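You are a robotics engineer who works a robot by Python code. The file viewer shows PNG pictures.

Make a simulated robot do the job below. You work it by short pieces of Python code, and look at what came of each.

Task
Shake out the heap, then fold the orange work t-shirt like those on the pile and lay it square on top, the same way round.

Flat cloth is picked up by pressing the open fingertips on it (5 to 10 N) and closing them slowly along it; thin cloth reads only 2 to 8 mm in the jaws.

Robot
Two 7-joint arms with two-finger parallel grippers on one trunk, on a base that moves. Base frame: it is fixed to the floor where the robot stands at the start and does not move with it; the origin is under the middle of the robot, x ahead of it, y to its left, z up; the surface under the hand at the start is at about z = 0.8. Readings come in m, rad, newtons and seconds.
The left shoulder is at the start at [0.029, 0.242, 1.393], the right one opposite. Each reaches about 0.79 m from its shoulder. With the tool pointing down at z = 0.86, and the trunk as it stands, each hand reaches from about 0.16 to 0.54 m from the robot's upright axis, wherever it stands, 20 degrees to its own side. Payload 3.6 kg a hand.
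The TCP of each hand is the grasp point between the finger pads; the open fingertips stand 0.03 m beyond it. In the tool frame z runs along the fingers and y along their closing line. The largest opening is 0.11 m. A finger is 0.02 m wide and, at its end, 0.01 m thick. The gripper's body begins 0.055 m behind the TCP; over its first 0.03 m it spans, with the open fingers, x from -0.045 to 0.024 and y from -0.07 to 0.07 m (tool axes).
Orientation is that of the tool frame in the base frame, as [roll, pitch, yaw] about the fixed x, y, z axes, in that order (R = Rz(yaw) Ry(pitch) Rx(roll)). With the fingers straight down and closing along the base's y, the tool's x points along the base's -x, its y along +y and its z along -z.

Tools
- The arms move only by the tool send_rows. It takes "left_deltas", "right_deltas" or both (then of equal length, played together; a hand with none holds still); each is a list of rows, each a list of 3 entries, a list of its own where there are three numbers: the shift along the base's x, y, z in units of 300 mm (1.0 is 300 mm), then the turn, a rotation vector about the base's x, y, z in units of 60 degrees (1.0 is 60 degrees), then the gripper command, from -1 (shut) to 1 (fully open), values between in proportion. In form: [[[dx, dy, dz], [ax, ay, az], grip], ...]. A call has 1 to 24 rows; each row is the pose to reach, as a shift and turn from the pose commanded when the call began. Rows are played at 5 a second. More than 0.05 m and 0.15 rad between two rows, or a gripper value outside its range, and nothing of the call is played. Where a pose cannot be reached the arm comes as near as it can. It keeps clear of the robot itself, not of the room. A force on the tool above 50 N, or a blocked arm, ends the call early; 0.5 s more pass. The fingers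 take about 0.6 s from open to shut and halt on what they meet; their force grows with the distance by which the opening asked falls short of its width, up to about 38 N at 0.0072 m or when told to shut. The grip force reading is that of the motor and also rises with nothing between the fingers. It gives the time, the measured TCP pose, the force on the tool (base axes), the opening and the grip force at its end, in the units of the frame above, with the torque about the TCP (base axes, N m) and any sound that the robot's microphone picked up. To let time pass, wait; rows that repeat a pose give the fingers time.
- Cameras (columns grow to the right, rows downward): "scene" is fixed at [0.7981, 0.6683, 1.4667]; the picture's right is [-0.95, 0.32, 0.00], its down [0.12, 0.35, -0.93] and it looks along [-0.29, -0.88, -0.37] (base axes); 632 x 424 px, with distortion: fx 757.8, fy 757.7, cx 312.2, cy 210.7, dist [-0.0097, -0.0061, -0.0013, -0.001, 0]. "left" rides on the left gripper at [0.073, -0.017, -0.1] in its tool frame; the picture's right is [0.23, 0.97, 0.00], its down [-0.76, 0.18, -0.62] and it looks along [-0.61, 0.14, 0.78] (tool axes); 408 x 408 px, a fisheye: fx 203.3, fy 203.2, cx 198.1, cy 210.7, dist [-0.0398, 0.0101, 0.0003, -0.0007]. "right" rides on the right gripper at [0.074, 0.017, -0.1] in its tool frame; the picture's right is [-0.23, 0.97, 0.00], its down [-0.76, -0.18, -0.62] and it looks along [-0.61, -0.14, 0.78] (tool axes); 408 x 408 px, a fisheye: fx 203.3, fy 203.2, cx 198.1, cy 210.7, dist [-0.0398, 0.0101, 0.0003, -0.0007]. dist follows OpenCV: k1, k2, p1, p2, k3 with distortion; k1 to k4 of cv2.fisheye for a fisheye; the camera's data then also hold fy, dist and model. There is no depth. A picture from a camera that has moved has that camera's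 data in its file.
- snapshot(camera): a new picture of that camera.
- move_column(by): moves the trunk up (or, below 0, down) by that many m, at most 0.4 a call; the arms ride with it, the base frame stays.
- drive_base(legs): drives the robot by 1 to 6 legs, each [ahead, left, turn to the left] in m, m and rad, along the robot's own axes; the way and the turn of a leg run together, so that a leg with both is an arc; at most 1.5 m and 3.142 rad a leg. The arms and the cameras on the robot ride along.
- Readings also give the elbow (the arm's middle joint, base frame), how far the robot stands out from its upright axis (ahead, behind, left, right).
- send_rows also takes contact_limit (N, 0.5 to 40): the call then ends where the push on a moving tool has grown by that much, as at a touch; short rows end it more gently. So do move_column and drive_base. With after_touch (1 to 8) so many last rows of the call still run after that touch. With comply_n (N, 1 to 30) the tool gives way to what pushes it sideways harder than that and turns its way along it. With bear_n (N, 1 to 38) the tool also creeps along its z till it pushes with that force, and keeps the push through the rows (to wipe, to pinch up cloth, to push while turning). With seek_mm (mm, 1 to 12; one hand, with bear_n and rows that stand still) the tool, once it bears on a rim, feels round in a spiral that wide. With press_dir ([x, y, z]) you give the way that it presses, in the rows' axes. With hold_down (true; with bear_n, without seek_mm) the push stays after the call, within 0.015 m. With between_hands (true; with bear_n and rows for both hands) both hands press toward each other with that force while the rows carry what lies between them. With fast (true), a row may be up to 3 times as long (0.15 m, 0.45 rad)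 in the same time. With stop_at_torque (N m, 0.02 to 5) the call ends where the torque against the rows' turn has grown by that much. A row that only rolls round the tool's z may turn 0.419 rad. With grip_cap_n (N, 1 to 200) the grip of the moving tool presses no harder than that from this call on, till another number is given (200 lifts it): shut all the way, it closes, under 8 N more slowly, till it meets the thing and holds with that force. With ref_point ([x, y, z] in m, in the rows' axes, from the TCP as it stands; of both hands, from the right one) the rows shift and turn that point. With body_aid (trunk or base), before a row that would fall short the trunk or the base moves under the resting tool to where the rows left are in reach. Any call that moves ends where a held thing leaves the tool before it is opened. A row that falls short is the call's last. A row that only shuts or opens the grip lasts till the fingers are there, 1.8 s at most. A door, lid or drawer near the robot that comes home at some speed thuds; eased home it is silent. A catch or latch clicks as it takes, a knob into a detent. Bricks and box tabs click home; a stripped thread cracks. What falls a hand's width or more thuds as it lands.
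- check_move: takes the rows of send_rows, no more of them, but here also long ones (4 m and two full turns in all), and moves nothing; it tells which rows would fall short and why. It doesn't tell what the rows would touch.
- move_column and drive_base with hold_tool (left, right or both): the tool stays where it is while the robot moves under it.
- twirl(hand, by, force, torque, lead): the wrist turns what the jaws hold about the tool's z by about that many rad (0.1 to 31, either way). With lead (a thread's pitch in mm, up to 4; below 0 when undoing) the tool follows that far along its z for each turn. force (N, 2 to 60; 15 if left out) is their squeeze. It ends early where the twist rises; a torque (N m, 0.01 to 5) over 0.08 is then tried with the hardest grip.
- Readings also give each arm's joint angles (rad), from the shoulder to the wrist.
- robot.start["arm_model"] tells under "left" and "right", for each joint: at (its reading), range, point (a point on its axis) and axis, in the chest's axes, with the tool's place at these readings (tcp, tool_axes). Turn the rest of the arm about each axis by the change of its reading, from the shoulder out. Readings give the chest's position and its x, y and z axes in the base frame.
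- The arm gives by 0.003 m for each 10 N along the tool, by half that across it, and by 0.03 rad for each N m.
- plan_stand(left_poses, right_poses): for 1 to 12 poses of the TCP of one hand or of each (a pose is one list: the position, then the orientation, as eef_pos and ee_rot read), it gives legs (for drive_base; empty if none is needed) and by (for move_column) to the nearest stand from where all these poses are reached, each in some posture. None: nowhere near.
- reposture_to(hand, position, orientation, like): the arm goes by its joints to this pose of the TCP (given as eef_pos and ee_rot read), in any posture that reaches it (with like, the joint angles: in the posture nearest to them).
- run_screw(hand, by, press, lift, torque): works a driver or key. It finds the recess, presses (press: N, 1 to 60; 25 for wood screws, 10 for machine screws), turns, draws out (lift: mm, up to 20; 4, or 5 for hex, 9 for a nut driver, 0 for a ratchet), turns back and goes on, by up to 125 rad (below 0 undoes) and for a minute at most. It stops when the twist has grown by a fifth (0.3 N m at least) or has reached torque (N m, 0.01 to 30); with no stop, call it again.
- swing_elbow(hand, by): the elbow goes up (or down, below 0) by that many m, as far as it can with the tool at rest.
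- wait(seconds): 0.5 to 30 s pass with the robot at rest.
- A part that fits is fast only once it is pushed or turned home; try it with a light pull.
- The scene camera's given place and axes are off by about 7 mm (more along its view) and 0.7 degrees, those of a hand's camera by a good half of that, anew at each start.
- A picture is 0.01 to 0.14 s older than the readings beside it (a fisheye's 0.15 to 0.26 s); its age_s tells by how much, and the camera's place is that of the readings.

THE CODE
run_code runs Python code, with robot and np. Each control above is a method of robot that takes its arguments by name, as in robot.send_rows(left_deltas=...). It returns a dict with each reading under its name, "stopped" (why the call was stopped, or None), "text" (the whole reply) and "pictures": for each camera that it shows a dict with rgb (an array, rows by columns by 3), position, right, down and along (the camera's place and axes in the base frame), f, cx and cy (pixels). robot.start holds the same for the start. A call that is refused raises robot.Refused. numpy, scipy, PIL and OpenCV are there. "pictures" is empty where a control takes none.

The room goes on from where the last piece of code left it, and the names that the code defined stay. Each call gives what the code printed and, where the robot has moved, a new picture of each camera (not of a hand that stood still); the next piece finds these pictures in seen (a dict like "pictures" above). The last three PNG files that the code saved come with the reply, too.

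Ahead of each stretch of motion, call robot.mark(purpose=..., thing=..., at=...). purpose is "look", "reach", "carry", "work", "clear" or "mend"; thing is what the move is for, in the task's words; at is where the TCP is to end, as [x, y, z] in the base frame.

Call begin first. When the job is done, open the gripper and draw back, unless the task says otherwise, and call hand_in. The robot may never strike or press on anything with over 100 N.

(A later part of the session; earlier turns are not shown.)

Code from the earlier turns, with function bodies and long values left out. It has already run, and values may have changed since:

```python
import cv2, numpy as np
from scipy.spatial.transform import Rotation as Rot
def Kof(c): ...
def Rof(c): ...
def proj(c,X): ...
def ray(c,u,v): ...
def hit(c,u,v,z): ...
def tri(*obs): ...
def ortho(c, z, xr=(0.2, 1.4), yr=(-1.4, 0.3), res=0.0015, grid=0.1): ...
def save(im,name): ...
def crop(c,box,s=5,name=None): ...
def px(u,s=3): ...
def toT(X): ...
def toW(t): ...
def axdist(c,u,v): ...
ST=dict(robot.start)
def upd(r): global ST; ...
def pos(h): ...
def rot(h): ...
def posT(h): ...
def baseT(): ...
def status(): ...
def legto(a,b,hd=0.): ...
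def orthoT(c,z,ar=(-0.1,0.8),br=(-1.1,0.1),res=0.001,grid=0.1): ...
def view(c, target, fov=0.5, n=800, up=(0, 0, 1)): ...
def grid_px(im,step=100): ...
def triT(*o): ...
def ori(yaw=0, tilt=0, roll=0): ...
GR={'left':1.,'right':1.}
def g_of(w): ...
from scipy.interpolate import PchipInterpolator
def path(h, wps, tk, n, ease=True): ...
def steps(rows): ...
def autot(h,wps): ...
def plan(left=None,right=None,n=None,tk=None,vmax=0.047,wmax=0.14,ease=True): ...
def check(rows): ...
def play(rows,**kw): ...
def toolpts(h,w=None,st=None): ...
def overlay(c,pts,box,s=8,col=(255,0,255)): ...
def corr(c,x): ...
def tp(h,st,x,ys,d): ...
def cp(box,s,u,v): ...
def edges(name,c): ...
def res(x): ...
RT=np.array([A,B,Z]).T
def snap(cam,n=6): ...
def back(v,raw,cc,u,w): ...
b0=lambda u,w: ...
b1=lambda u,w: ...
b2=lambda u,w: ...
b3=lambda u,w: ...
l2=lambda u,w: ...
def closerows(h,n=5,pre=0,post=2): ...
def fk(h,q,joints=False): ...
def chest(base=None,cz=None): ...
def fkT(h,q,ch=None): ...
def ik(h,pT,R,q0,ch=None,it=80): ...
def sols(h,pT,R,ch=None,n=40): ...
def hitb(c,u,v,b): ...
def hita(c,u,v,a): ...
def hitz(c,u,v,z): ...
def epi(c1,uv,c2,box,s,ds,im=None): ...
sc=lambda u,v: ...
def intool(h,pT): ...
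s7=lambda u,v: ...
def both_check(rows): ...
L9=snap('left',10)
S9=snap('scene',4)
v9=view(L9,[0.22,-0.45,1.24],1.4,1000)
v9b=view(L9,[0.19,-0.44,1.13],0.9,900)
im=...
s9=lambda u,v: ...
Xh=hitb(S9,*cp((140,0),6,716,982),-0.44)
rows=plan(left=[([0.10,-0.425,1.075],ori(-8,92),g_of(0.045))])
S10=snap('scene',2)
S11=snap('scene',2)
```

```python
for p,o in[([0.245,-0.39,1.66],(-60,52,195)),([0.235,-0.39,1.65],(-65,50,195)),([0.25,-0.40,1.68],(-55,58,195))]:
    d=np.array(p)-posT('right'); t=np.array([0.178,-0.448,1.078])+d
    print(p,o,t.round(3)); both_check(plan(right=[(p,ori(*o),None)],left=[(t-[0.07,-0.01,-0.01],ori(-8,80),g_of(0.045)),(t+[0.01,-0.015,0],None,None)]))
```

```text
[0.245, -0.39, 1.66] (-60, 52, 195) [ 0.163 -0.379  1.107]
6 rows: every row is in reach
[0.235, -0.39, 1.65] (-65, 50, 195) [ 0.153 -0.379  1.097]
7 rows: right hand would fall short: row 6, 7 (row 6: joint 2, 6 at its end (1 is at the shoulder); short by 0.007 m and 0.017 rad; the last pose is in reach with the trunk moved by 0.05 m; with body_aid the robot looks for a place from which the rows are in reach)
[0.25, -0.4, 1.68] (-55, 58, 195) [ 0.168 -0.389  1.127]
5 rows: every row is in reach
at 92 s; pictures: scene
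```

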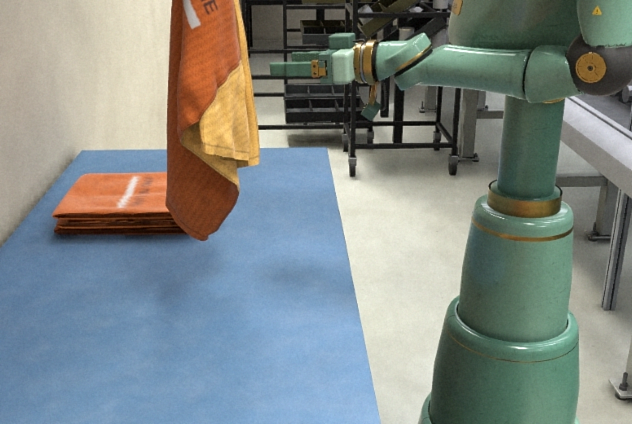

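```python
rows=plan(right=[([0.25,-0.40,1.68],ori(-55,58,195),None)],left=[([0.095,-0.385,1.13],ori(-8,85),g_of(0.05))],n=8)
if both_check(rows):
    robot.mark(purpose='reach',thing='t-shirt (hem corner)',at=toW([0.175,-0.40,1.125]).tolist())
    play(rows); status()
```

```text
8 rows: every row is in reach
stopped None t 94.2 base [-0.292 -0.37  -0.019] chest z 1.5934
left T [ 0.0951 -0.3854  1.1297] z [ 0.99 -0.14 -0.09] y [0.14 0.99 0.  ] F [ 1.4  0.4 -1.8] w 0.05 gf 0.1 elb [-0.25 -0.16  1.28] q [ 0.   -0.02 -0.88  1.17 -1.61 -0.93  2.28]
right T [ 0.2501 -0.4     1.6802] z [ 0.48 -0.69 -0.54] y [-0.71 -0.67  0.22] F [-0.4 -1.3 -1.2] w 0.0032 gf 27.6 elb [-0.02 -0.49  1.72] q [ 2.05 -0.33 -1.74  0.67  2.15 -2.6  -0.7 ]
at 94 s; pictures: scene, right, left
```

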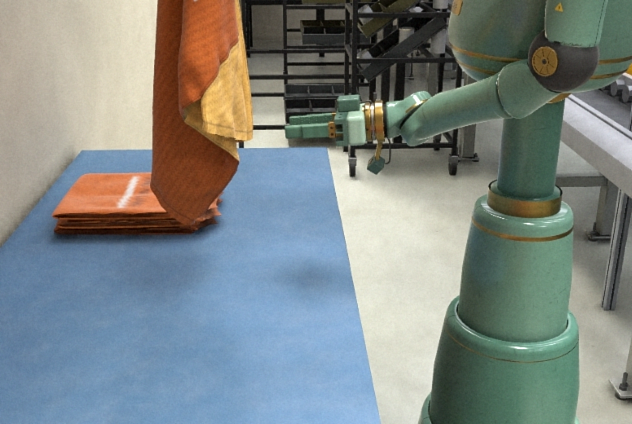

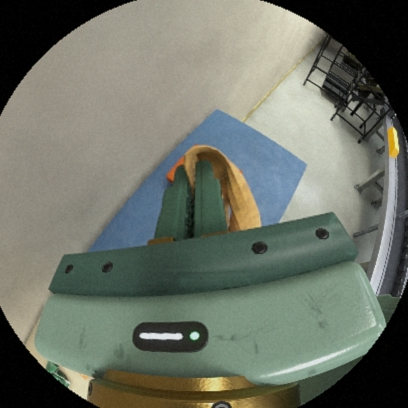

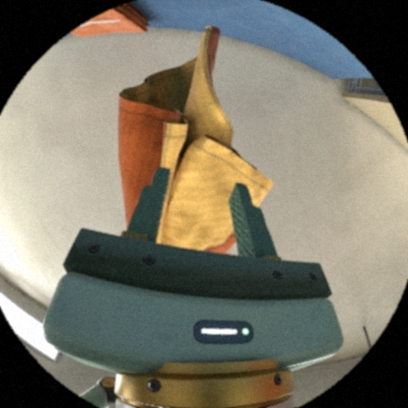

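```python
L10=snap('left',8); S10=snap('scene',3)
v10=view(L10,[0.18,-0.40,1.13],1.2,1000); save(grid_px(v10['rgb']),'a.png'); save(grid_px(crop(S10,(190,70,330,190),8)),'b.png')
```

```text
at 97 s; pictures: a.png, b.png
```

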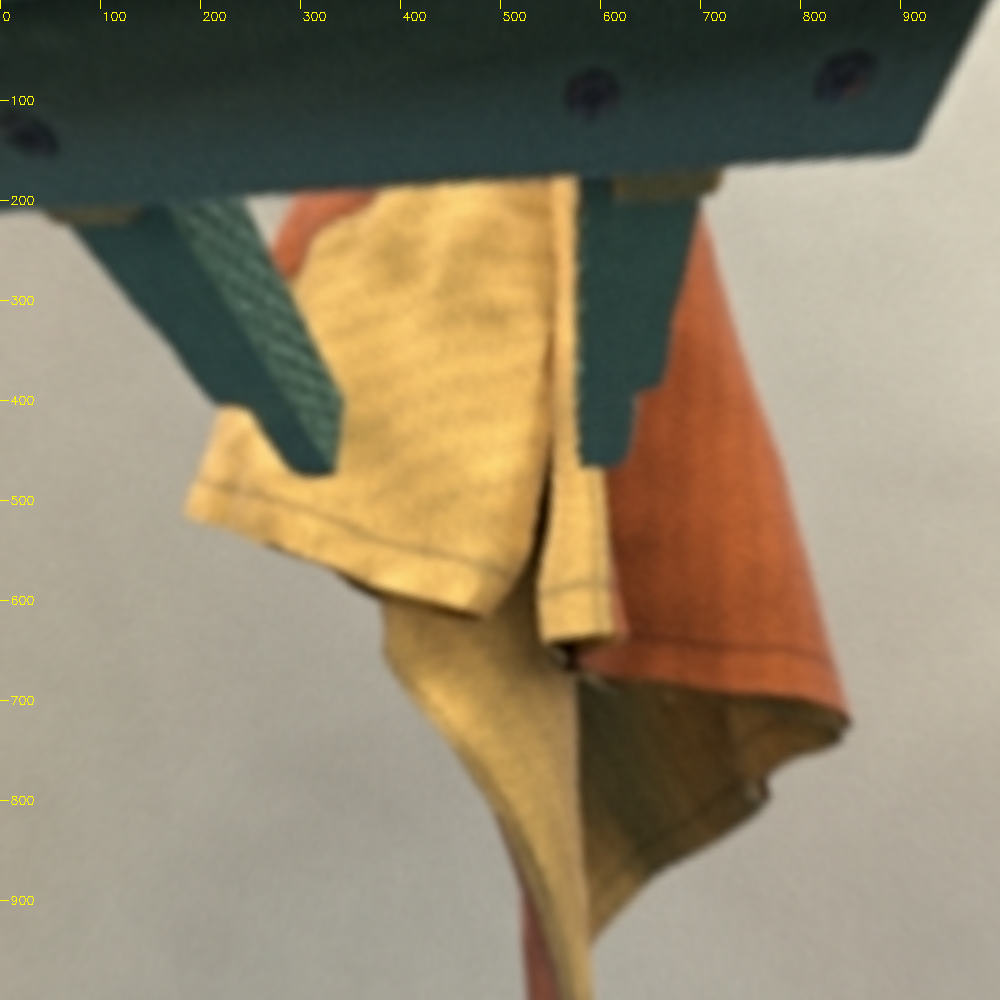

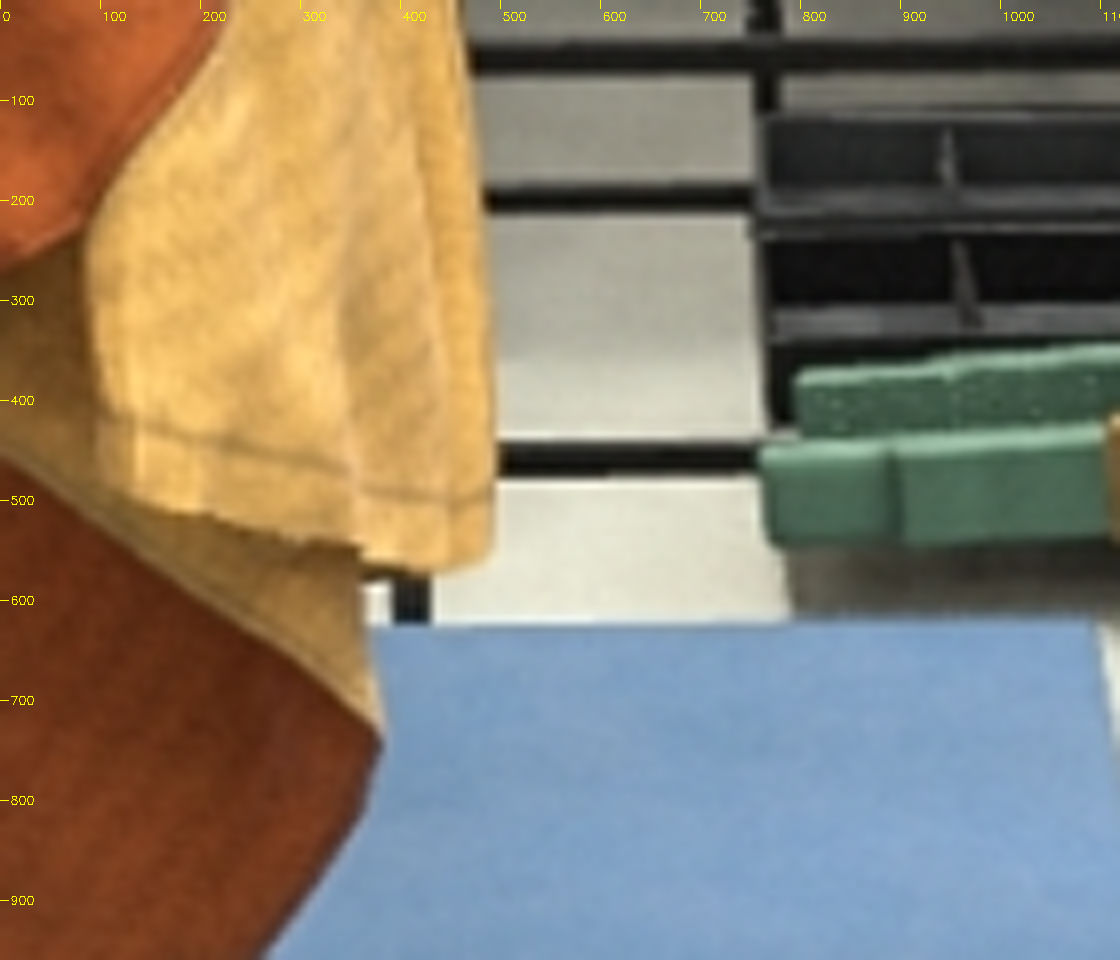

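```python
s10=lambda u,v:(S10,*cp((190,70),8,u,v))
print('loop left',triT((v10,543,643),s10(485,562)))
print('loop right',triT((v10,615,636),s10(495,525)))
print('cuff corner',triT((v10,487,613),s10(440,568)))
for uv in [(540,590),(608,585),(548,500),(602,500),(520,560),(535,500),(580,668),(850,720)]:
    print(uv,[hita(v10,*uv,a).round(3).tolist() for a in(0.187,0.205,0.23)])
```

```text
loop left (array([ 0.188, -0.413,  1.094]), array([0.0021, 0.0021]))
loop right (array([ 0.187, -0.433,  1.096]), array([0.0025, 0.0025]))
cuff corner (array([ 0.196, -0.397,  1.1  ]), array([0.001, 0.001]))
(540, 590) [[0.187, -0.412, 1.106], [0.205, -0.414, 1.11], [0.23, -0.416, 1.116]]
(608, 585) [[0.187, -0.431, 1.108], [0.205, -0.434, 1.112], [0.23, -0.44, 1.118]]
(548, 500) [[0.187, -0.414, 1.133], [0.205, -0.417, 1.139], [0.23, -0.42, 1.148]]
(602, 500) [[0.187, -0.43, 1.133], [0.205, -0.434, 1.14], [0.23, -0.439, 1.149]]
(520, 560) [[0.187, -0.406, 1.115], [0.205, -0.408, 1.119], [0.23, -0.41, 1.126]]
(535, 500) [[0.187, -0.411, 1.133], [0.205, -0.413, 1.139], [0.23, -0.415, 1.148]]
(580, 668) [[0.187, -0.422, 1.085], [0.205, -0.425, 1.087], [0.23, -0.429, 1.09]]
(850, 720) [[0.187, -0.494, 1.072], [0.205, -0.504, 1.073], [0.23, -0.517, 1.074]]
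at 97 s; pictures: none, as the robot has not moved
```

```python
for o in[(0,85),(-5,82),(-8,78)]:
    db=-0.03*np.sin(np.radians(o[0])); dz=0.03*np.cos(np.radians(o[1]))
    rows=plan(left=[([0.14,-0.426+db,1.113+dz],ori(*o),g_of(0.033)),([0.168,-0.427+db,1.113+dz],None,None),([0.184,-0.437+db,1.113+dz],None,None)],n=8,tk=[0.45,0.75,1])
    if both_check(rows):
        play(rows); status()
        L10=snap('left',5); S10=snap('scene',2)
        v10=view(L10,[0.19,-0.43,1.12],1.0,900); save(grid_px(v10['rgb']),'a.png'); save(grid_px(crop(S10,(190,70,330,190),7)),'b.png')
        break
```

```text
8 rows: left hand would fall short: row 3, 4, 5, 6, 7, 8 (row 3: the arm would meet the robot's body; short by 0.019 m and 0.035 rad; the last pose is in reach with the trunk moved by -0.1 m; with body_aid the robot looks for a place from which the rows are in reach)
8 rows: left hand would fall short: row 7, 8 (row 7: the arm would meet the robot's body; short by 0.009 m and 0.0 rad; the last pose is in reach with the trunk moved by -0.05 m; with body_aid the robot looks for a place from which the rows are in reach)
8 rows: every row is in reach
stopped None t 99.5 base [-0.292 -0.37  -0.019] chest z 1.593
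left T [ 0.1846 -0.4321  1.1186] z [ 0.97 -0.14 -0.21] y [ 0.14  0.99 -0.01] F [ 0.7  0.4 -1.3] w 0.0331 gf 0.1 elb [-0.13 -0.21  1.32] q [ 0.46 -0.14 -1.32  0.74 -0.95 -1.06  2.36]
right T [ 0.2503 -0.3998  1.6804] z [ 0.48 -0.69 -0.54] y [-0.71 -0.67  0.22] F [-0.4 -1.7 -1.3] w 0.0032 gf 27.8 elb [-0.02 -0.49  1.72] q [ 2.05 -0.33 -1.74  0.67  2.15 -2.6  -0.7 ]
at 101 s; pictures: scene, left, a.png, b.png
```

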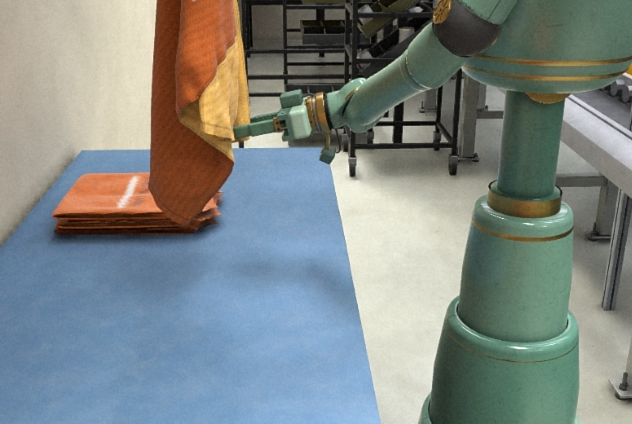

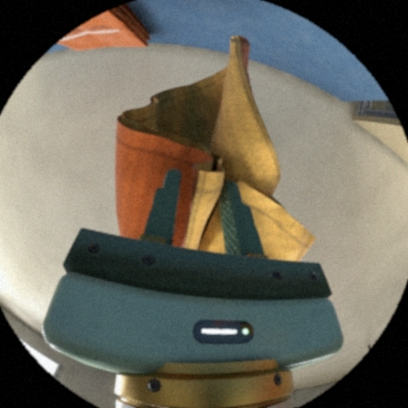

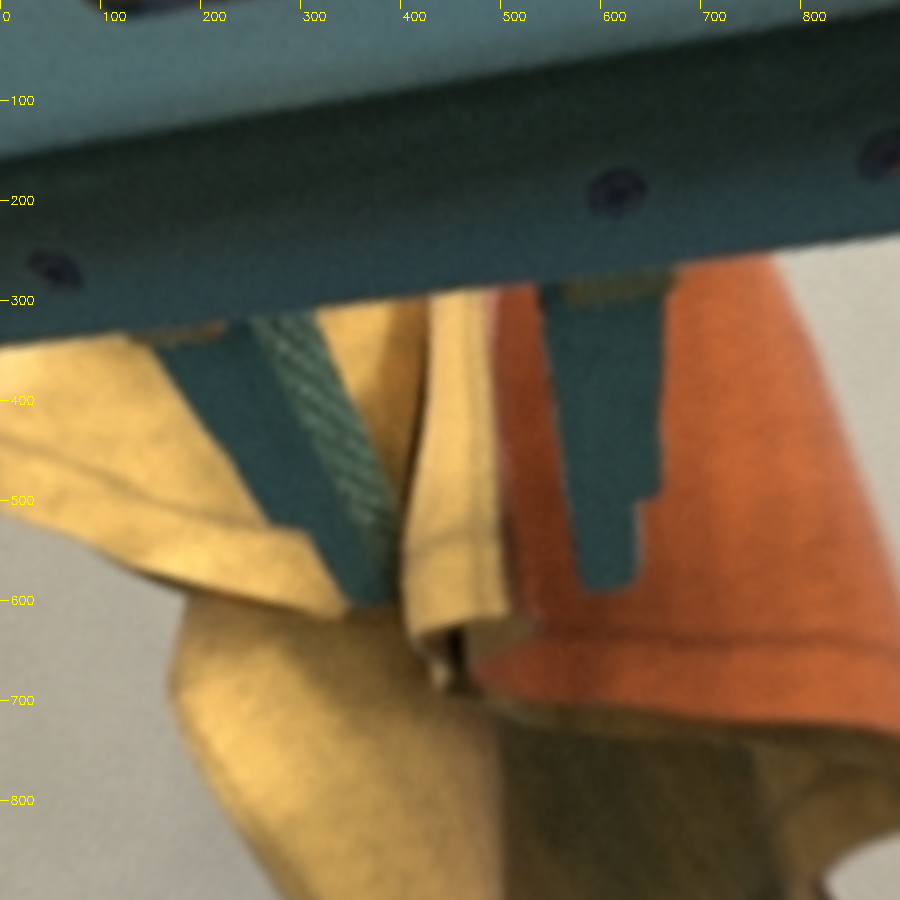

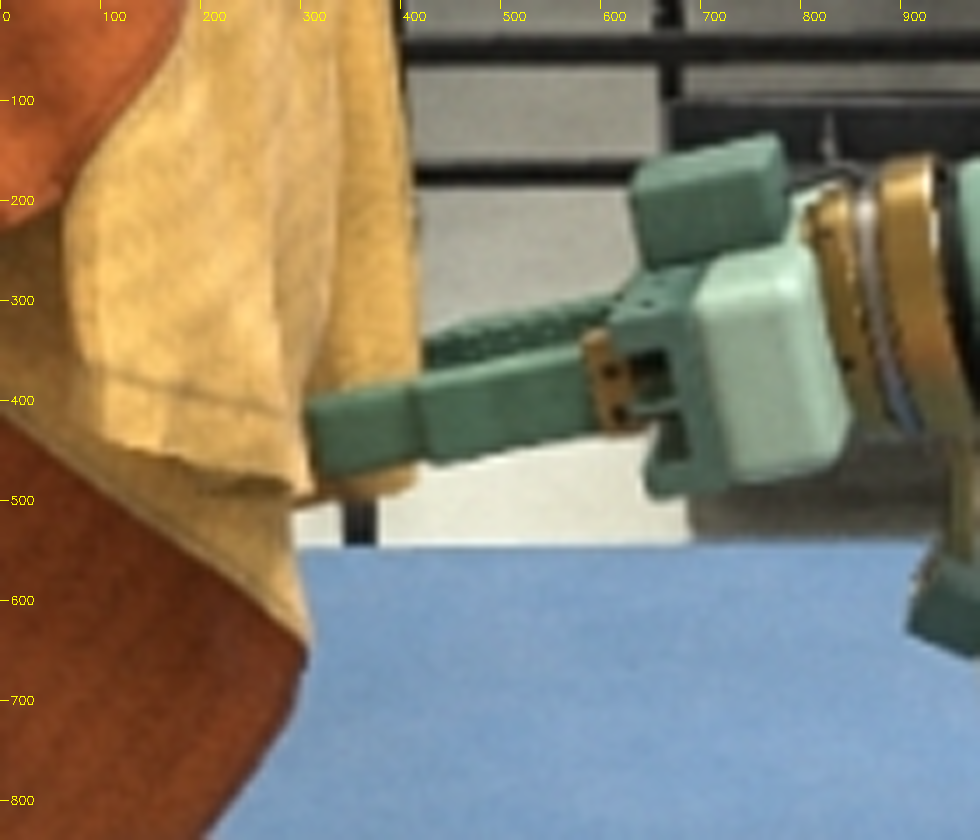

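```python
play({'left':closerows('left',3,post=1)}); status()
def pathp(h,wps,tk,n,o0,ease=True):
    # like path, with orientations given as (yaw,tilt,roll) triples, o0 the present one
    p0=pos(h); r0=rot(h); Pn=[p0]; Ov=[np.array(o0,float)]; G=[GR[h]]
    for p,o,g in wps:
        Pn.append(Pn[-1] if p is None else toW(p)); Ov.append(Ov[-1] if o is None else np.array(o,float)); G.append(G[-1] if g is None else g)
    t=np.r_[0,tk]; s=np.arange(1,n+1)/n
    if ease: s=(1-float(ease)*0.55)*s+float(ease)*0.55*(3*s**2-2*s**3)
    Pp=PchipInterpolator(t,np.array(Pn))(s); Oo=PchipInterpolator(t,np.array(Ov))(s); Gg=np.interp(s,t,G)
    return [[((Pp[i]-p0)/0.3).tolist(),((ori(*Oo[i])*r0.inv()).as_rotvec()/np.radians(60)).tolist(),float(Gg[i])] for i in range(n)]
def rowpose(h,row): return toT(pos(h)+np.array(row[0])*0.3),Rot.from_rotvec(np.array(row[1])*np.radians(60))*rot(h)
def tipT(p,R): return p+RT.T@R.apply([0,0,0.03])
def spans(rows): return np.round([np.linalg.norm(tipT(*rowpose('left',l))-tipT(*rowpose('right',r))) for l,r in zip(rows['left'],rows['right'])],3)
def sim(h,rws,ch=None,every=4):
    q=np.array(ST[h+'_joint angles'])
    for i,x in enumerate(rws):
        q,e=ik(h,*rowpose(h,x),q,ch)
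        if i%every==0 or i==len(rws)-1 or e>2e-3: print(h,i,q.round(2),round(e,3))
n=32; tk=[0.33,0.66,1]
rows={'right':pathp('right',[([0.24,-0.47,1.635],(-35,42,100),None),([0.25,-0.55,1.56],(0,32,-10),None),([0.26,-0.61,1.50],(40,35,-105),None)],tk,n,(-55,58,195),0.3),
      'left':pathp('left',[([0.14,-0.35,1.13],(-15,72,0),None),([0.19,-0.14,1.26],(-35,55,-5),None),([0.26,-0.06,1.50],(-45,38,-25),None)],tk,n,(-8,78,0),0.3)}
print(steps(rows['left']),steps(rows['right'])); print(spans(rows)); sim('right',rows['right']); both_check(rows)
```

```text
stopped None t 107.3 base [-0.292 -0.37  -0.019] chest z 1.593
left T [ 0.1848 -0.4321  1.119 ] z [ 0.97 -0.13 -0.21] y [0.13 0.99 0.  ] F [ 1.3 -0.2 -1.1] w 0.0029 gf 9.3 elb [-0.13 -0.21  1.32] q [ 0.46 -0.14 -1.32  0.74 -0.94 -1.06  2.35]
right T [ 0.2502 -0.3999  1.6804] z [ 0.48 -0.69 -0.54] y [-0.71 -0.67  0.22] F [-0.6 -1.4 -1. ] w 0.0032 gf 27.6 elb [-0.02 -0.49  1.72] q [ 2.05 -0.33 -1.74  0.67  2.15 -2.6  -0.7 ]
(np.float64(0.03148799507122417), np.float64(0.05998410259438541)) (np.float64(0.012112600054208096), np.float64(0.15944974678314966))
[0.551 0.548 0.544 0.54  0.536 0.532 0.528 0.524 0.521 0.518 0.515 0.511
 0.506 0.501 0.496 0.493 0.492 0.492 0.494 0.495 0.495 0.495 0.495 0.496
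 0.498 0.501 0.504 0.508 0.512 0.517 0.521 0.526]
right 0 [ 2.07 -0.28 -1.76  0.76  2.19 -2.58 -0.56] 0.0
right 4 [ 2.15 -0.09 -1.82  1.05  2.24 -2.37 -0.08] 0.0
right 8 [ 2.18  0.09 -1.85  1.29  2.18 -2.13  0.39] 0.0
right 12 [ 2.19  0.26 -1.88  1.47  2.09 -1.88  0.86] 0.0
right 16 [ 2.16  0.45 -1.9   1.6   2.   -1.63  1.3 ] 0.0
right 20 [ 2.11  0.61 -1.91  1.66  1.93 -1.43  1.67] 0.0
right 24 [ 2.05  0.73 -1.92  1.68  1.92 -1.26  1.92] 0.0
right 28 [ 1.98  0.82 -1.9   1.65  1.99 -1.13  2.05] 0.0
right 31 [ 1.93  0.87 -1.89  1.6   2.1  -1.07  2.09] 0.0
32 rows: left hand would fall short: row 19 (row 19: joint 3 at its end (1 is at the shoulder); short by 0.011 m and 0.017 rad; another posture of the arm reaches the last pose; with body_aid the robot looks for a place from which the rows are in reach)
right hand would fall short: row 18, 19, 20, 21, 22, 23, 24 (row 18: joint 3, 7 at its end (1 is at the shoulder); short by 0.002 m and 0.873 rad; another posture of the arm reaches the last pose; with body_aid the robot looks for a place from which the rows are in reach)
at 107 s; pictures: scene, left
```

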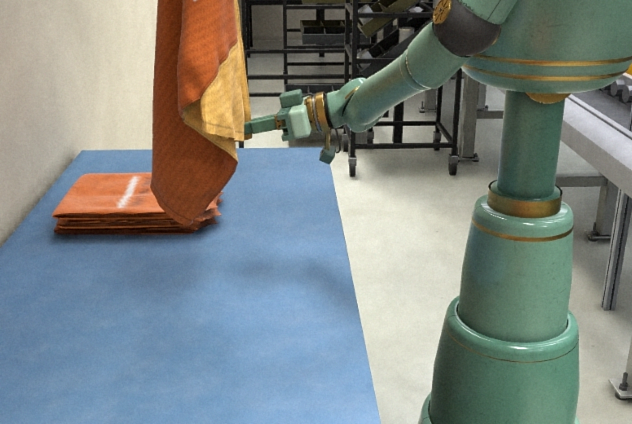

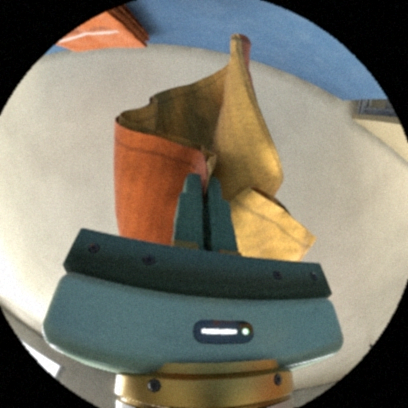

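```python
rows={'right':pathp('right',[([0.24,-0.47,1.635],(-35,42,100),None),([0.245,-0.52,1.59],(-15,36,35),None)],[0.62,1],18,(-55,58,195),0.4),
      'left':pathp('left',[([0.14,-0.35,1.13],(-15,72,0),None),([0.16,-0.22,1.19],(-28,62,-3),None)],[0.62,1],18,(-8,78,0),0.4)}
print(steps(rows['left']),steps(rows['right'])); print(spans(rows))
if steps(rows['right'])[1]<0.15 and both_check(rows):
    robot.mark(purpose='work',thing='t-shirt (spread it)',at=toW([0.26,-0.61,1.5]).tolist())
    play(rows); status()
```

```text
(np.float64(0.023404330312524108), np.float64(0.04962008684516676)) (np.float64(0.009976275882068482), np.float64(0.1465830309979255))
[0.552 0.549 0.545 0.541 0.537 0.533 0.528 0.524 0.521 0.518 0.515 0.511
 0.506 0.501 0.497 0.494 0.493 0.493]
18 rows: every row is in reach
stopped None t 111.5 base [-0.292 -0.37  -0.019] chest z 1.5929
left T [ 0.1599 -0.2199  1.1899] z [ 0.78 -0.42 -0.46] y [0.49 0.87 0.04] F [ 0.8  0.2 -1.6] w 0.0029 gf 9.5 elb [-0.13  0.08  1.41] q [ 0.63  0.83 -1.44  1.79 -0.32 -0.62  1.66]
right T [ 0.2457 -0.5194  1.5894] z [ 0.56 -0.15 -0.81] y [-0.24  0.91 -0.34] F [ 0.1 -0.1 -1.3] w 0.0032 gf 27.1 elb [-0.03 -0.73  1.75] q [ 2.16  0.45 -1.9   1.62  1.97 -1.63  1.28]
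at 112 s; pictures: scene, right, left
```

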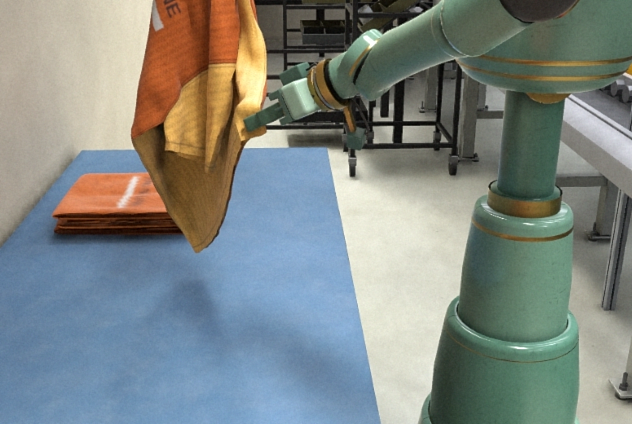

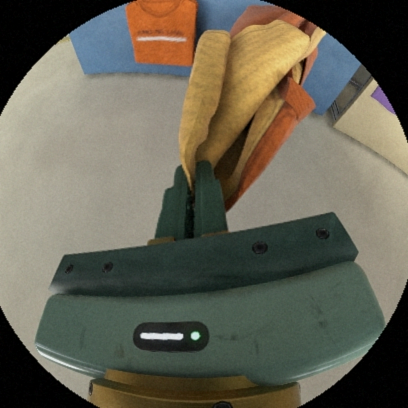

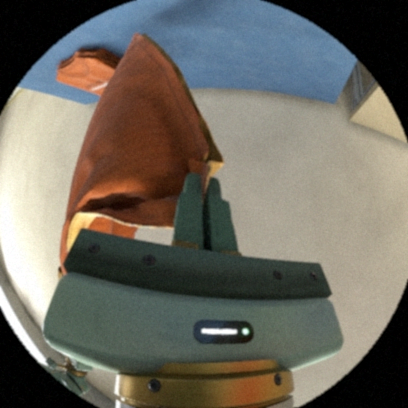

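```python
for n in range(16,25):
    rows={'right':pathp('right',[([0.25,-0.57,1.54],(10,32,-35),None),([0.26,-0.62,1.50],(40,35,-105),None)],[0.5,1],n,(-15,36,35),0.4),
      'left':pathp('left',[([0.21,-0.085,1.33],(-38,52,-10),None),([0.26,-0.055,1.50],(-45,45,-25),None)],[0.5,1],n,(-28,62,-3),0.4)}
    if steps(rows['right'])[1]<0.148: break
print(steps(rows['left']),steps(rows['right'])); print(spans(rows))
if both_check(rows):
    play(rows); status()
```

```text
(np.float64(0.026977186601820233), np.float64(0.0496972881694083)) (np.float64(0.009441434811823204), np.float64(0.11911668643978936))
[0.492 0.493 0.496 0.499 0.503 0.507 0.51  0.511 0.512 0.513 0.516 0.519
 0.524 0.529 0.534 0.539]
16 rows: every row is in reach
stopped None t 121.4 base [-0.292 -0.37  -0.019] chest z 1.5935
left T [ 0.2599 -0.0555  1.4997] z [ 0.5  -0.49 -0.71] y [0.85 0.43 0.3 ] F [ 1.2  0.2 -2.1] w 0.0029 gf 9.4 elb [-0.1   0.13  1.54] q [ 1.17  1.05 -0.87  1.57  2.02 -1.39 -0.4 ]
right T [ 0.2599 -0.6218  1.4993] z [ 0.44  0.37 -0.82] y [0.77 0.31 0.55] F [ 0.4  1.2 -0.9] w 0.0029 gf 27.0 elb [-0.07 -0.84  1.66] q [ 1.91  0.89 -1.86  1.59  2.11 -1.1   2.06]
at 122 s; pictures: scene, right, left
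```

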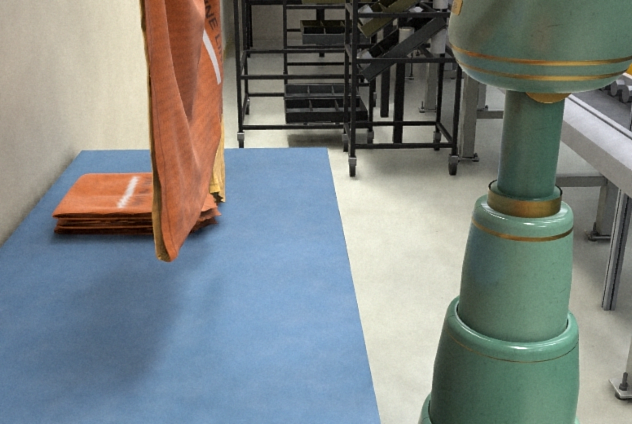

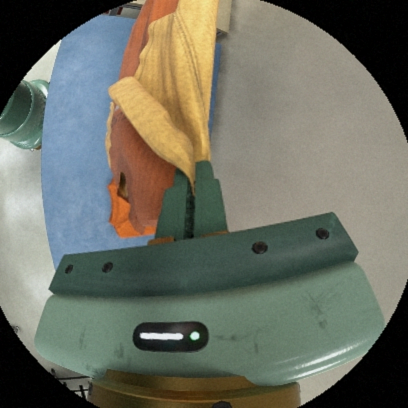

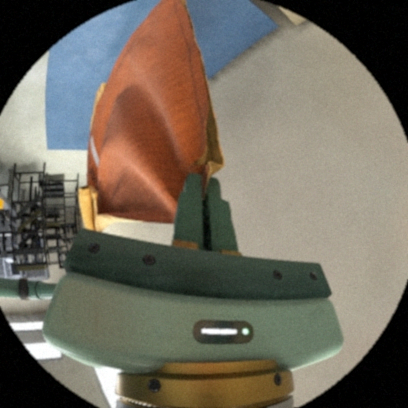

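```python
L11=snap('left',8); R11=snap('right',6); S11=snap('scene',3)
save(grid_px(crop(L11,(60,0,260,250),5)),'a.png'); save(grid_px(crop(R11,(80,0,260,250),5)),'b.png'); save(grid_px(crop(S11,(120,0,260,280),4)),'c.png')
print(hitb(S11,166,262,-0.07))
```

```text
[ 0.29128057 -0.07        1.02769481]
at 124 s; pictures: a.png, b.png, c.png
```

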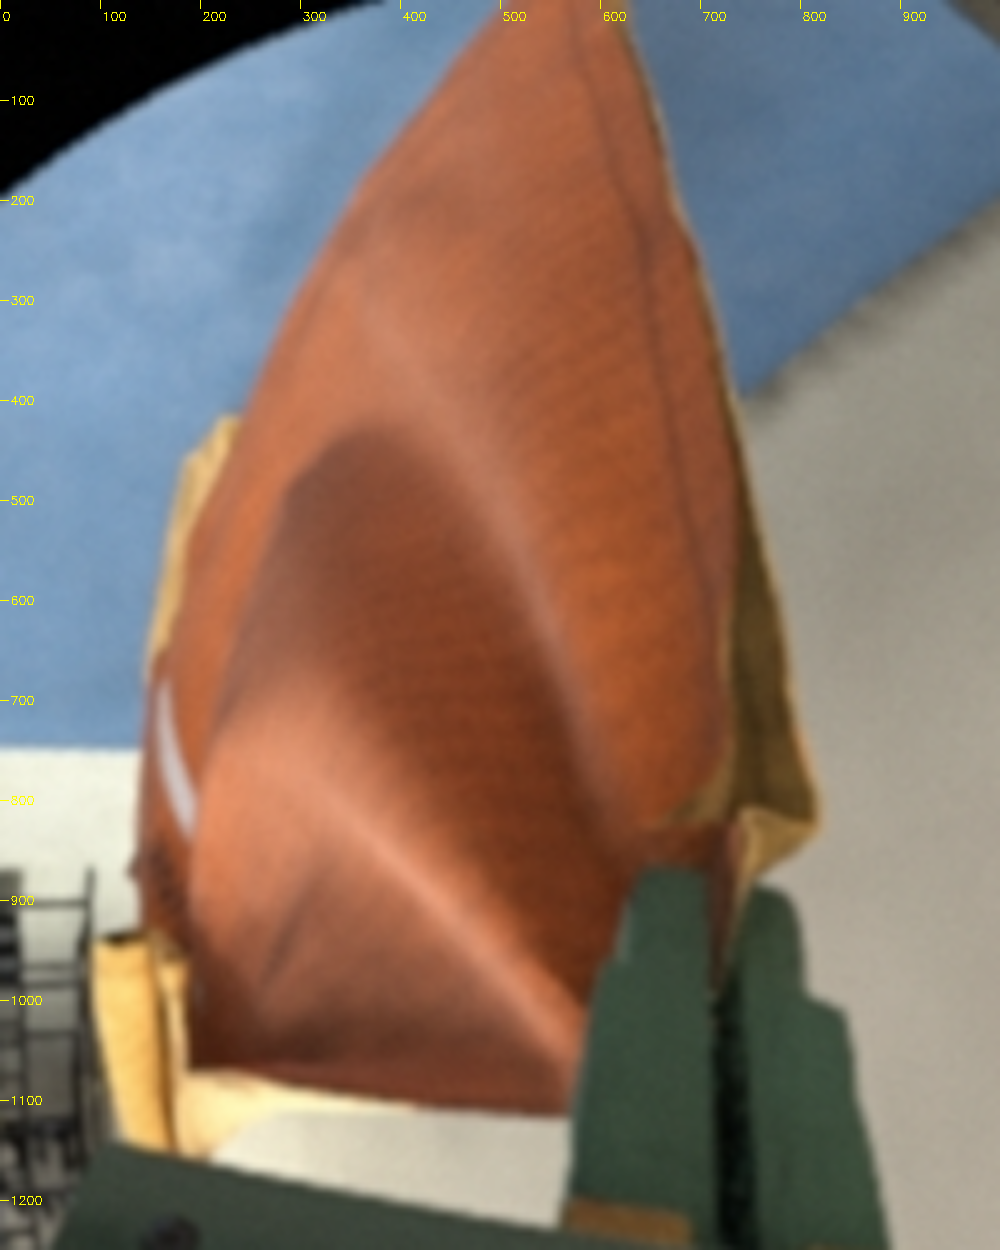

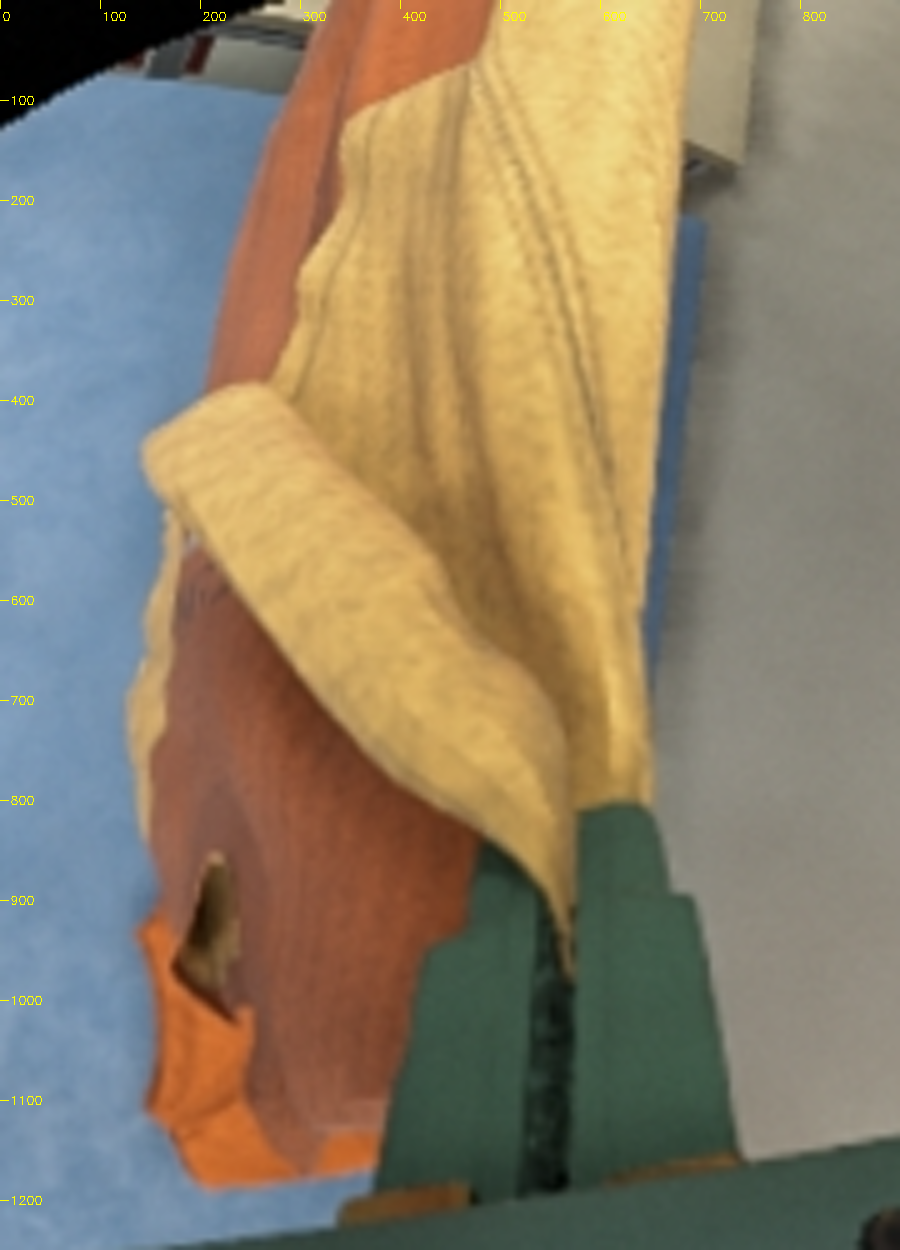

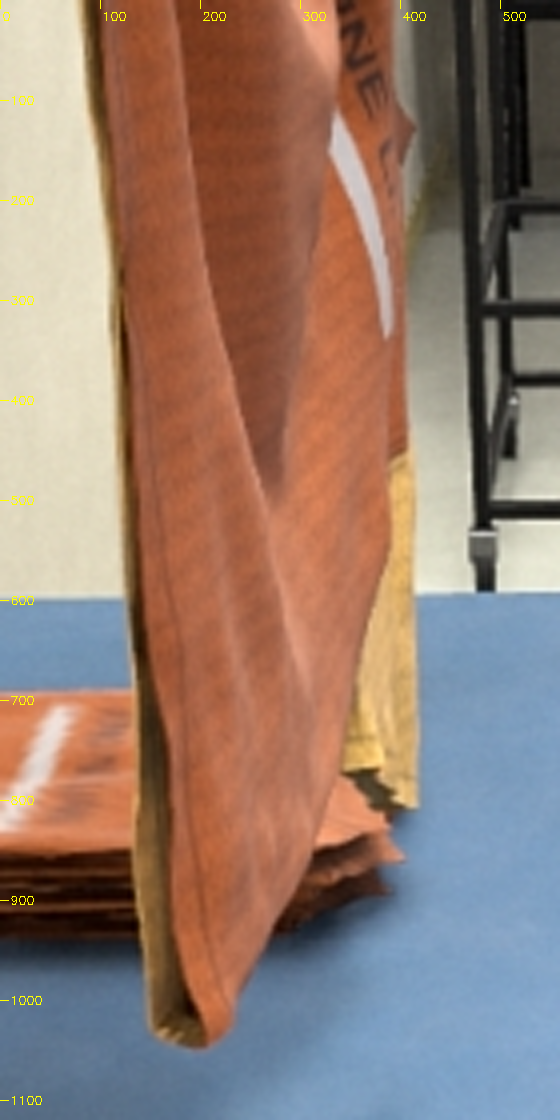

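```python
F0=np.array(ST['left_force'])@RT,np.array(ST['right_force'])@RT
rows=plan(left=[(posT('left')+[0,0.035,0],None,None)],n=7,ease=False)
robot.mark(purpose='work',thing='t-shirt (spread it)',at=toW(posT('left')+[0,0.03,0]).tolist())
r=play(rows,contact_limit=2.5); status()
print(np.linalg.norm(tipT(posT('left'),rot('left'))-tipT(posT('right'),rot('right'))))
```

```text
stopped None t 125.9 base [-0.292 -0.37  -0.019] chest z 1.5935
left T [ 0.2603 -0.021   1.4994] z [ 0.5  -0.5  -0.71] y [0.85 0.43 0.3 ] F [ 1.2 -2.1 -1.8] w 0.0029 gf 9.5 elb [-0.11  0.13  1.54] q [ 1.16  1.08 -0.84  1.49  2.09 -1.42 -0.5 ]
right T [ 0.2598 -0.6213  1.4995] z [ 0.44  0.37 -0.82] y [0.77 0.32 0.55] F [ 0.2  3.  -0.6] w 0.0029 gf 27.3 elb [-0.07 -0.84  1.66] q [ 1.91  0.89 -1.86  1.59  2.11 -1.1   2.06]
0.5743427693915244
at 126 s; pictures: scene, left
```

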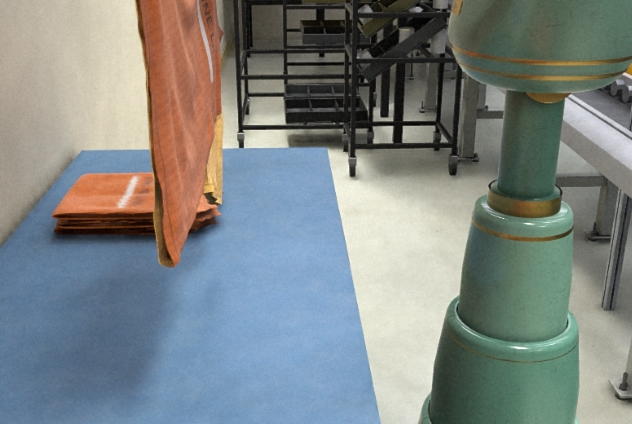

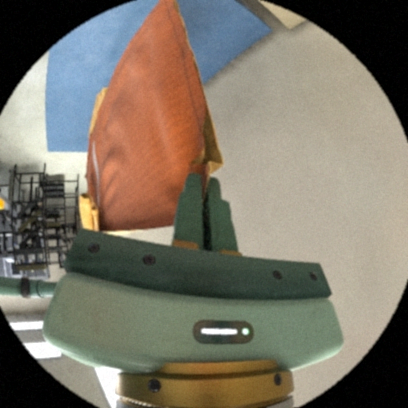

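```python
OO={'left':(-45,45,-25),'right':(40,35,-105)}
def tip(h): return tipT(posT(h),rot(h))
def patht(h,wps,tk,n,ease=0.6):
    # waypoints are fingertip places (table frame) with (yaw,tilt,roll)
    p0=pos(h); r0=rot(h); Pn=[tip(h)]; Ov=[np.array(OO[h],float)]; G=[GR[h]]
    for p,o,g in wps:
        Pn.append(Pn[-1] if p is None else np.array(p,float)); Ov.append(Ov[-1] if o is None else np.array(o,float)); G.append(G[-1] if g is None else g)
    t=np.r_[0,tk]; s=np.arange(1,n+1)/n; s=(1-ease*0.55)*s+ease*0.55*(3*s**2-2*s**3)
    Pp=PchipInterpolator(t,np.array(Pn))(s); Oo=PchipInterpolator(t,np.array(Ov))(s); Gg=np.interp(s,t,G); out=[]
    for i in range(n):
        R=ori(*Oo[i]); out.append([((toW(Pp[i])-R.apply([0,0,0.03])-p0)/0.3).tolist(),((R*r0.inv()).as_rotvec()/np.radians(60)).tolist(),float(Gg[i])])
    return out,tuple(Ov[-1])
def plant(left=None,right=None,tk=None,n=None,vmax=0.047,wmax=0.145,ease=0.6):
    W={h:w for h,w in(('left',left),('right',right)) if w is not None}
    if tk is None:
        L=np.zeros(len(next(iter(W.values()))))
        for h,w in W.items():
            p=tip(h); o=OO[h]
            for i,(q,s,g) in enumerate(w):
                q=p if q is None else np.array(q,float); s=o if s is None else s
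                L[i]=max(L[i],np.linalg.norm(q-p)/vmax,(ori(*s)*ori(*o).inv()).magnitude()/wmax,0.7); p,o=q,s
        tk=np.cumsum(L)/L.sum()
    for m in([n] if n else range(2,200)):
        res_={h:patht(h,w,tk,m,ease) for h,w in W.items()}; rows={h:v[0] for h,v in res_.items()}
        if n or all(steps(x)[0]<=vmax and steps(x)[1]<=wmax for x in rows.values()): break
    return rows,{h:v[1] for h,v in res_.items()}
def go(pl,force=False,**kw):
    rows,oo=pl
    if both_check(rows) or force:
        r=play(rows,**kw); OO.update(oo); status(); print('tips',tip('left').round(3),tip('right').round(3)); return True
    return False
print(tip('left'),tip('right'))
for a in(0.47,0.50,0.52):
    pl=plant(left=[([a,-0.058,1.58],(-8,80,-85),None)],right=[([a+0.01,-0.628,1.58],(12,80,-95),None)]); both_check(pl[0])
ch=chest(cz=1.38)
for h,path_ in(('left',[([0.49,-0.058,1.37],(-8,80,-85)),([0.2,-0.058,1.13],(-20,60,-70)),([-0.04,-0.058,0.95],(-35,40,-55)),([-0.115,-0.058,0.83],(-35,35,-55)),([0.05,-0.058,0.83],(-120,35,30))]),
               ('right',[([0.49,-0.628,1.37],(12,80,-95)),([0.2,-0.628,1.13],(30,62,-115)),([-0.02,-0.628,0.95],(50,48,-135)),([-0.095,-0.628,0.83],(50,45,-135)),([0.03,-0.628,0.83],(120,45,-205))])):
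    q=ST[h+'_joint angles']
    for p,o in path_:
        R=ori(*o); q,e=ik(h,np.array(p)-RT.T@R.apply([0,0,0.03]),R,q,ch); print(h,q.round(2),round(e,4),fkT(h,q,ch)[2][3].round(2))
```

```text
[ 0.2753525  -0.03587858  1.47815626] [ 0.27290551 -0.61020674  1.47487062]
10 rows: every row is in reach
10 rows: every row is in reach
10 rows: every row is in reach
left [ 1.3   0.61 -0.82  1.08  0.92 -0.65 -1.03] 0.0005 [0.01 0.03 1.32]
left [ 0.28  1.35 -0.62  2.13  0.6  -0.56 -0.22] 0.0 [-0.21  0.17  1.3 ]
left [-0.34  1.54 -0.83  2.22 -0.51 -0.41  0.72] 0.0002 [-0.25  0.18  1.34]
left [-0.44  1.2  -0.88  1.89 -0.74 -0.36  0.66] 0.0 [-0.3   0.15  1.25]
left [ 1.22  0.67 -2.52  1.   -0.48  1.01  0.8 ] 0.0 [-0.03  0.05  1.26]
right [ 1.68  0.58 -1.64  1.03  0.89 -0.33  2.59] 0.0 [ 0.   -0.76  1.4 ]
right [ 0.9   1.28 -1.29  2.09  0.55 -0.41  2.97] 0.0 [-0.18 -0.9   1.31]
right [-0.1   1.37 -0.91  2.11  0.17 -0.09  2.97] 0.0001 [-0.27 -0.91  1.29]
right [-0.38  1.06 -0.78  1.78 -0.1   0.04  2.86] 0.0001 [-0.32 -0.87  1.21]
right [ 1.16  0.75 -2.54  1.45  0.62  0.41  2.97] 0.129 [-0.07 -0.82  1.26]
at 127 s; pictures: scene
```

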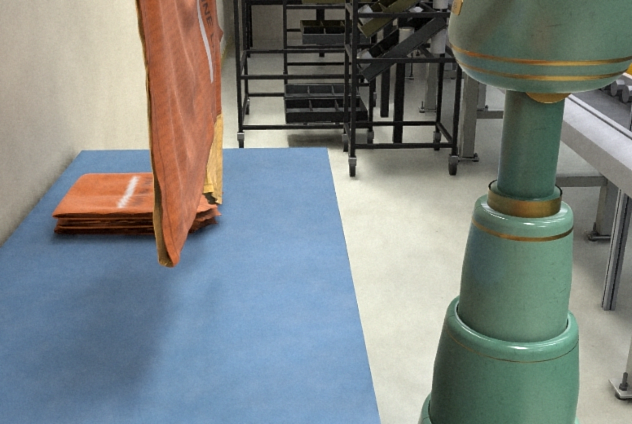

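```python
robot.mark(purpose='work',thing='t-shirt (lay it flat)',at=toW([-0.1,-0.64,0.86]).tolist())
pl=plant(left=[([0.52,-0.058,1.58],(-8,80,-85),None)],right=[([0.53,-0.628,1.585],(12,80,-80),None)],n=11)
if go(pl):
    upd(robot.move_column(by=-0.19)); status(); print(tip('left'),tip('right'))
```

```text
11 rows: every row is in reach
stopped None t 130.1 base [-0.292 -0.37  -0.019] chest z 1.5934
left T [ 0.4908 -0.0541  1.5853] z [ 0.97 -0.14 -0.18] y [0.19 0.06 0.98] F [ 1.1 -1.  -2.3] w 0.0029 gf 9.8 elb [ 0.02 -0.02  1.56] q [ 1.38  0.44 -0.8   0.7   1.11 -0.52 -1.41]
right T [ 0.5005 -0.6343  1.5903] z [ 0.96  0.2  -0.18] y [0.14 0.2  0.97] F [ 0.   1.1 -0.5] w 0.0029 gf 27.2 elb [ 0.03 -0.69  1.61] q [ 1.6   0.32 -1.49  0.5   1.78 -0.29  1.28]
tips [ 0.52  -0.058  1.58 ] [ 0.529 -0.628  1.585]
stopped None t 133.3 base [-0.292 -0.37  -0.019] chest z 1.4024
left T [ 0.4907 -0.0537  1.3963] z [ 0.98 -0.13 -0.17] y [0.18 0.06 0.98] F [ 1.5 -1.4 -1.7] w 0.0029 gf 9.5 elb [ 0.03 -0.02  1.35] q [ 1.34  0.45 -0.68  0.8   1.01 -0.6  -1.36]
right T [ 0.5009 -0.6347  1.4015] z [ 0.96  0.21 -0.17] y [0.13 0.2  0.97] F [-0.1  1.3 -0.5] w 0.0029 gf 27.2 elb [ 0.04 -0.69  1.37] q [ 1.41  0.27 -0.64  0.62  1.08 -0.57  1.34]
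[ 0.51993048 -0.05768347  1.39105887] [ 0.52980785 -0.62848376  1.3962535 ]
at 134 s; pictures: scene, right, left
```

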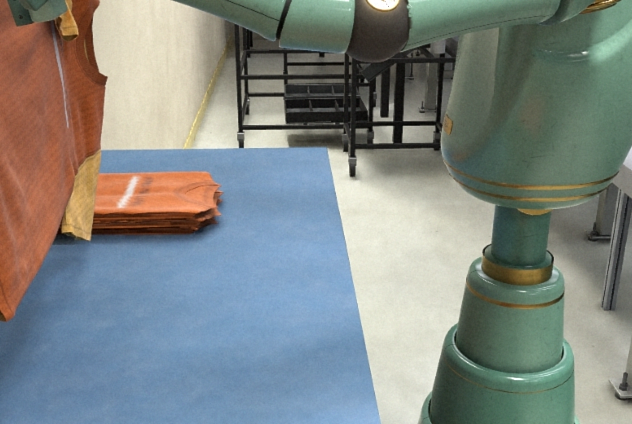

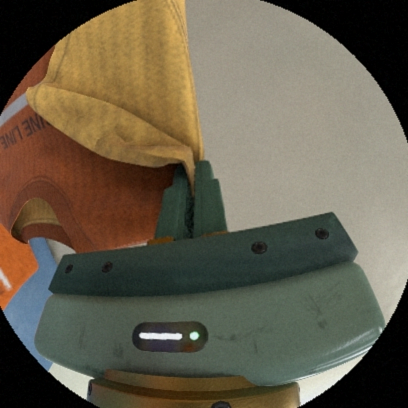

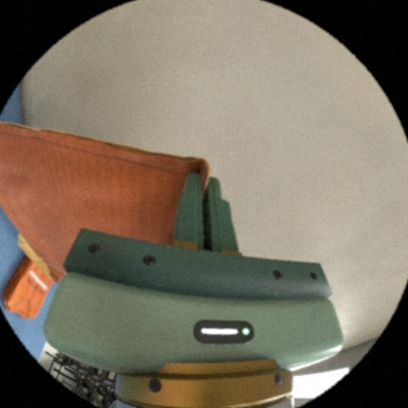

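```python
pl=plant(left=[([0.22,-0.058,1.11],(-20,58,-70),None),([-0.035,-0.058,0.945],(-35,40,-55),None),([-0.105,-0.058,0.835],(-35,35,-55),None)],
         right=[([0.235,-0.628,1.11],(28,60,-98),None),([-0.015,-0.628,0.945],(45,45,-115),None),([-0.085,-0.628,0.835],(50,42,-120),None)],n=24,ease=0.4)
print(steps(pl[0]['left']),steps(pl[0]['right']))
go(pl)
```

```text
(np.float64(0.03845602049087148), np.float64(0.05774905353990713)) (np.float64(0.03791299017465251), np.float64(0.05260318446106003))
24 rows: every row is in reach
stopped None t 139.4 base [-0.292 -0.37  -0.019] chest z 1.4024
left T [-0.1202 -0.0481  0.8596] z [ 0.47 -0.33 -0.82] y [0.88 0.09 0.47] F [ 1.  -0.7 -1.1] w 0.0029 gf 9.6 elb [-0.36  0.12  1.24] q [-0.68  0.96 -0.43  1.81  0.28 -0.18 -0.65]
right T [-0.0986 -0.6433  0.8564] z [ 0.44  0.51 -0.74] y [0.79 0.17 0.58] F [ 0.4  1.7 -0.3] w 0.0029 gf 26.8 elb [-0.31 -0.87  1.22] q [-0.3   1.01 -0.83  1.74  0.82 -0.05  1.72]
tips [-0.106 -0.058  0.835] [-0.085 -0.628  0.834]
at 140 s; pictures: scene, right, left
```

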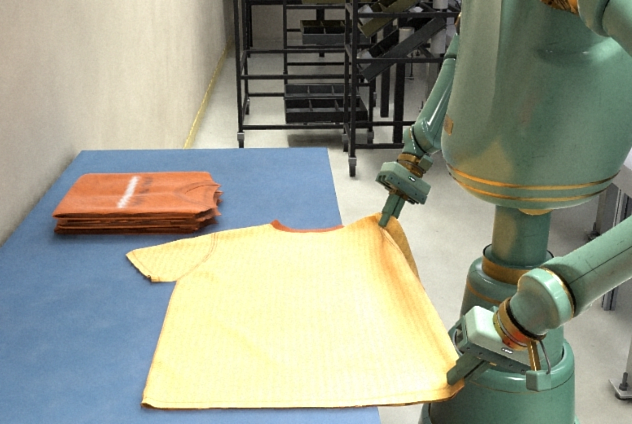

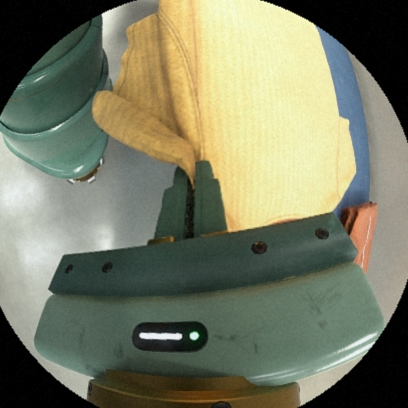

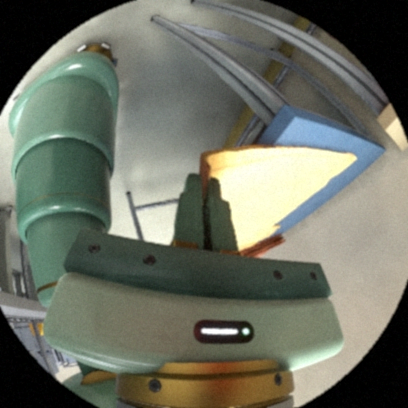

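```python
S12=snap('scene',6); R12=snap('right',6); L12=snap('left',6)
save(orthoT(S12,0.799,(-0.2,0.7),(-1.05,0.05),0.0008,0.05),'a.png'); save(grid_px(crop(S12,(110,200,480,420),4)),'b.png')
save(orthoT(R12,0.799,(-0.2,0.7),(-1.05,0.05),0.001,0.05),'c.png')
```

```text
at 141 s; pictures: a.png, b.png, c.png
```

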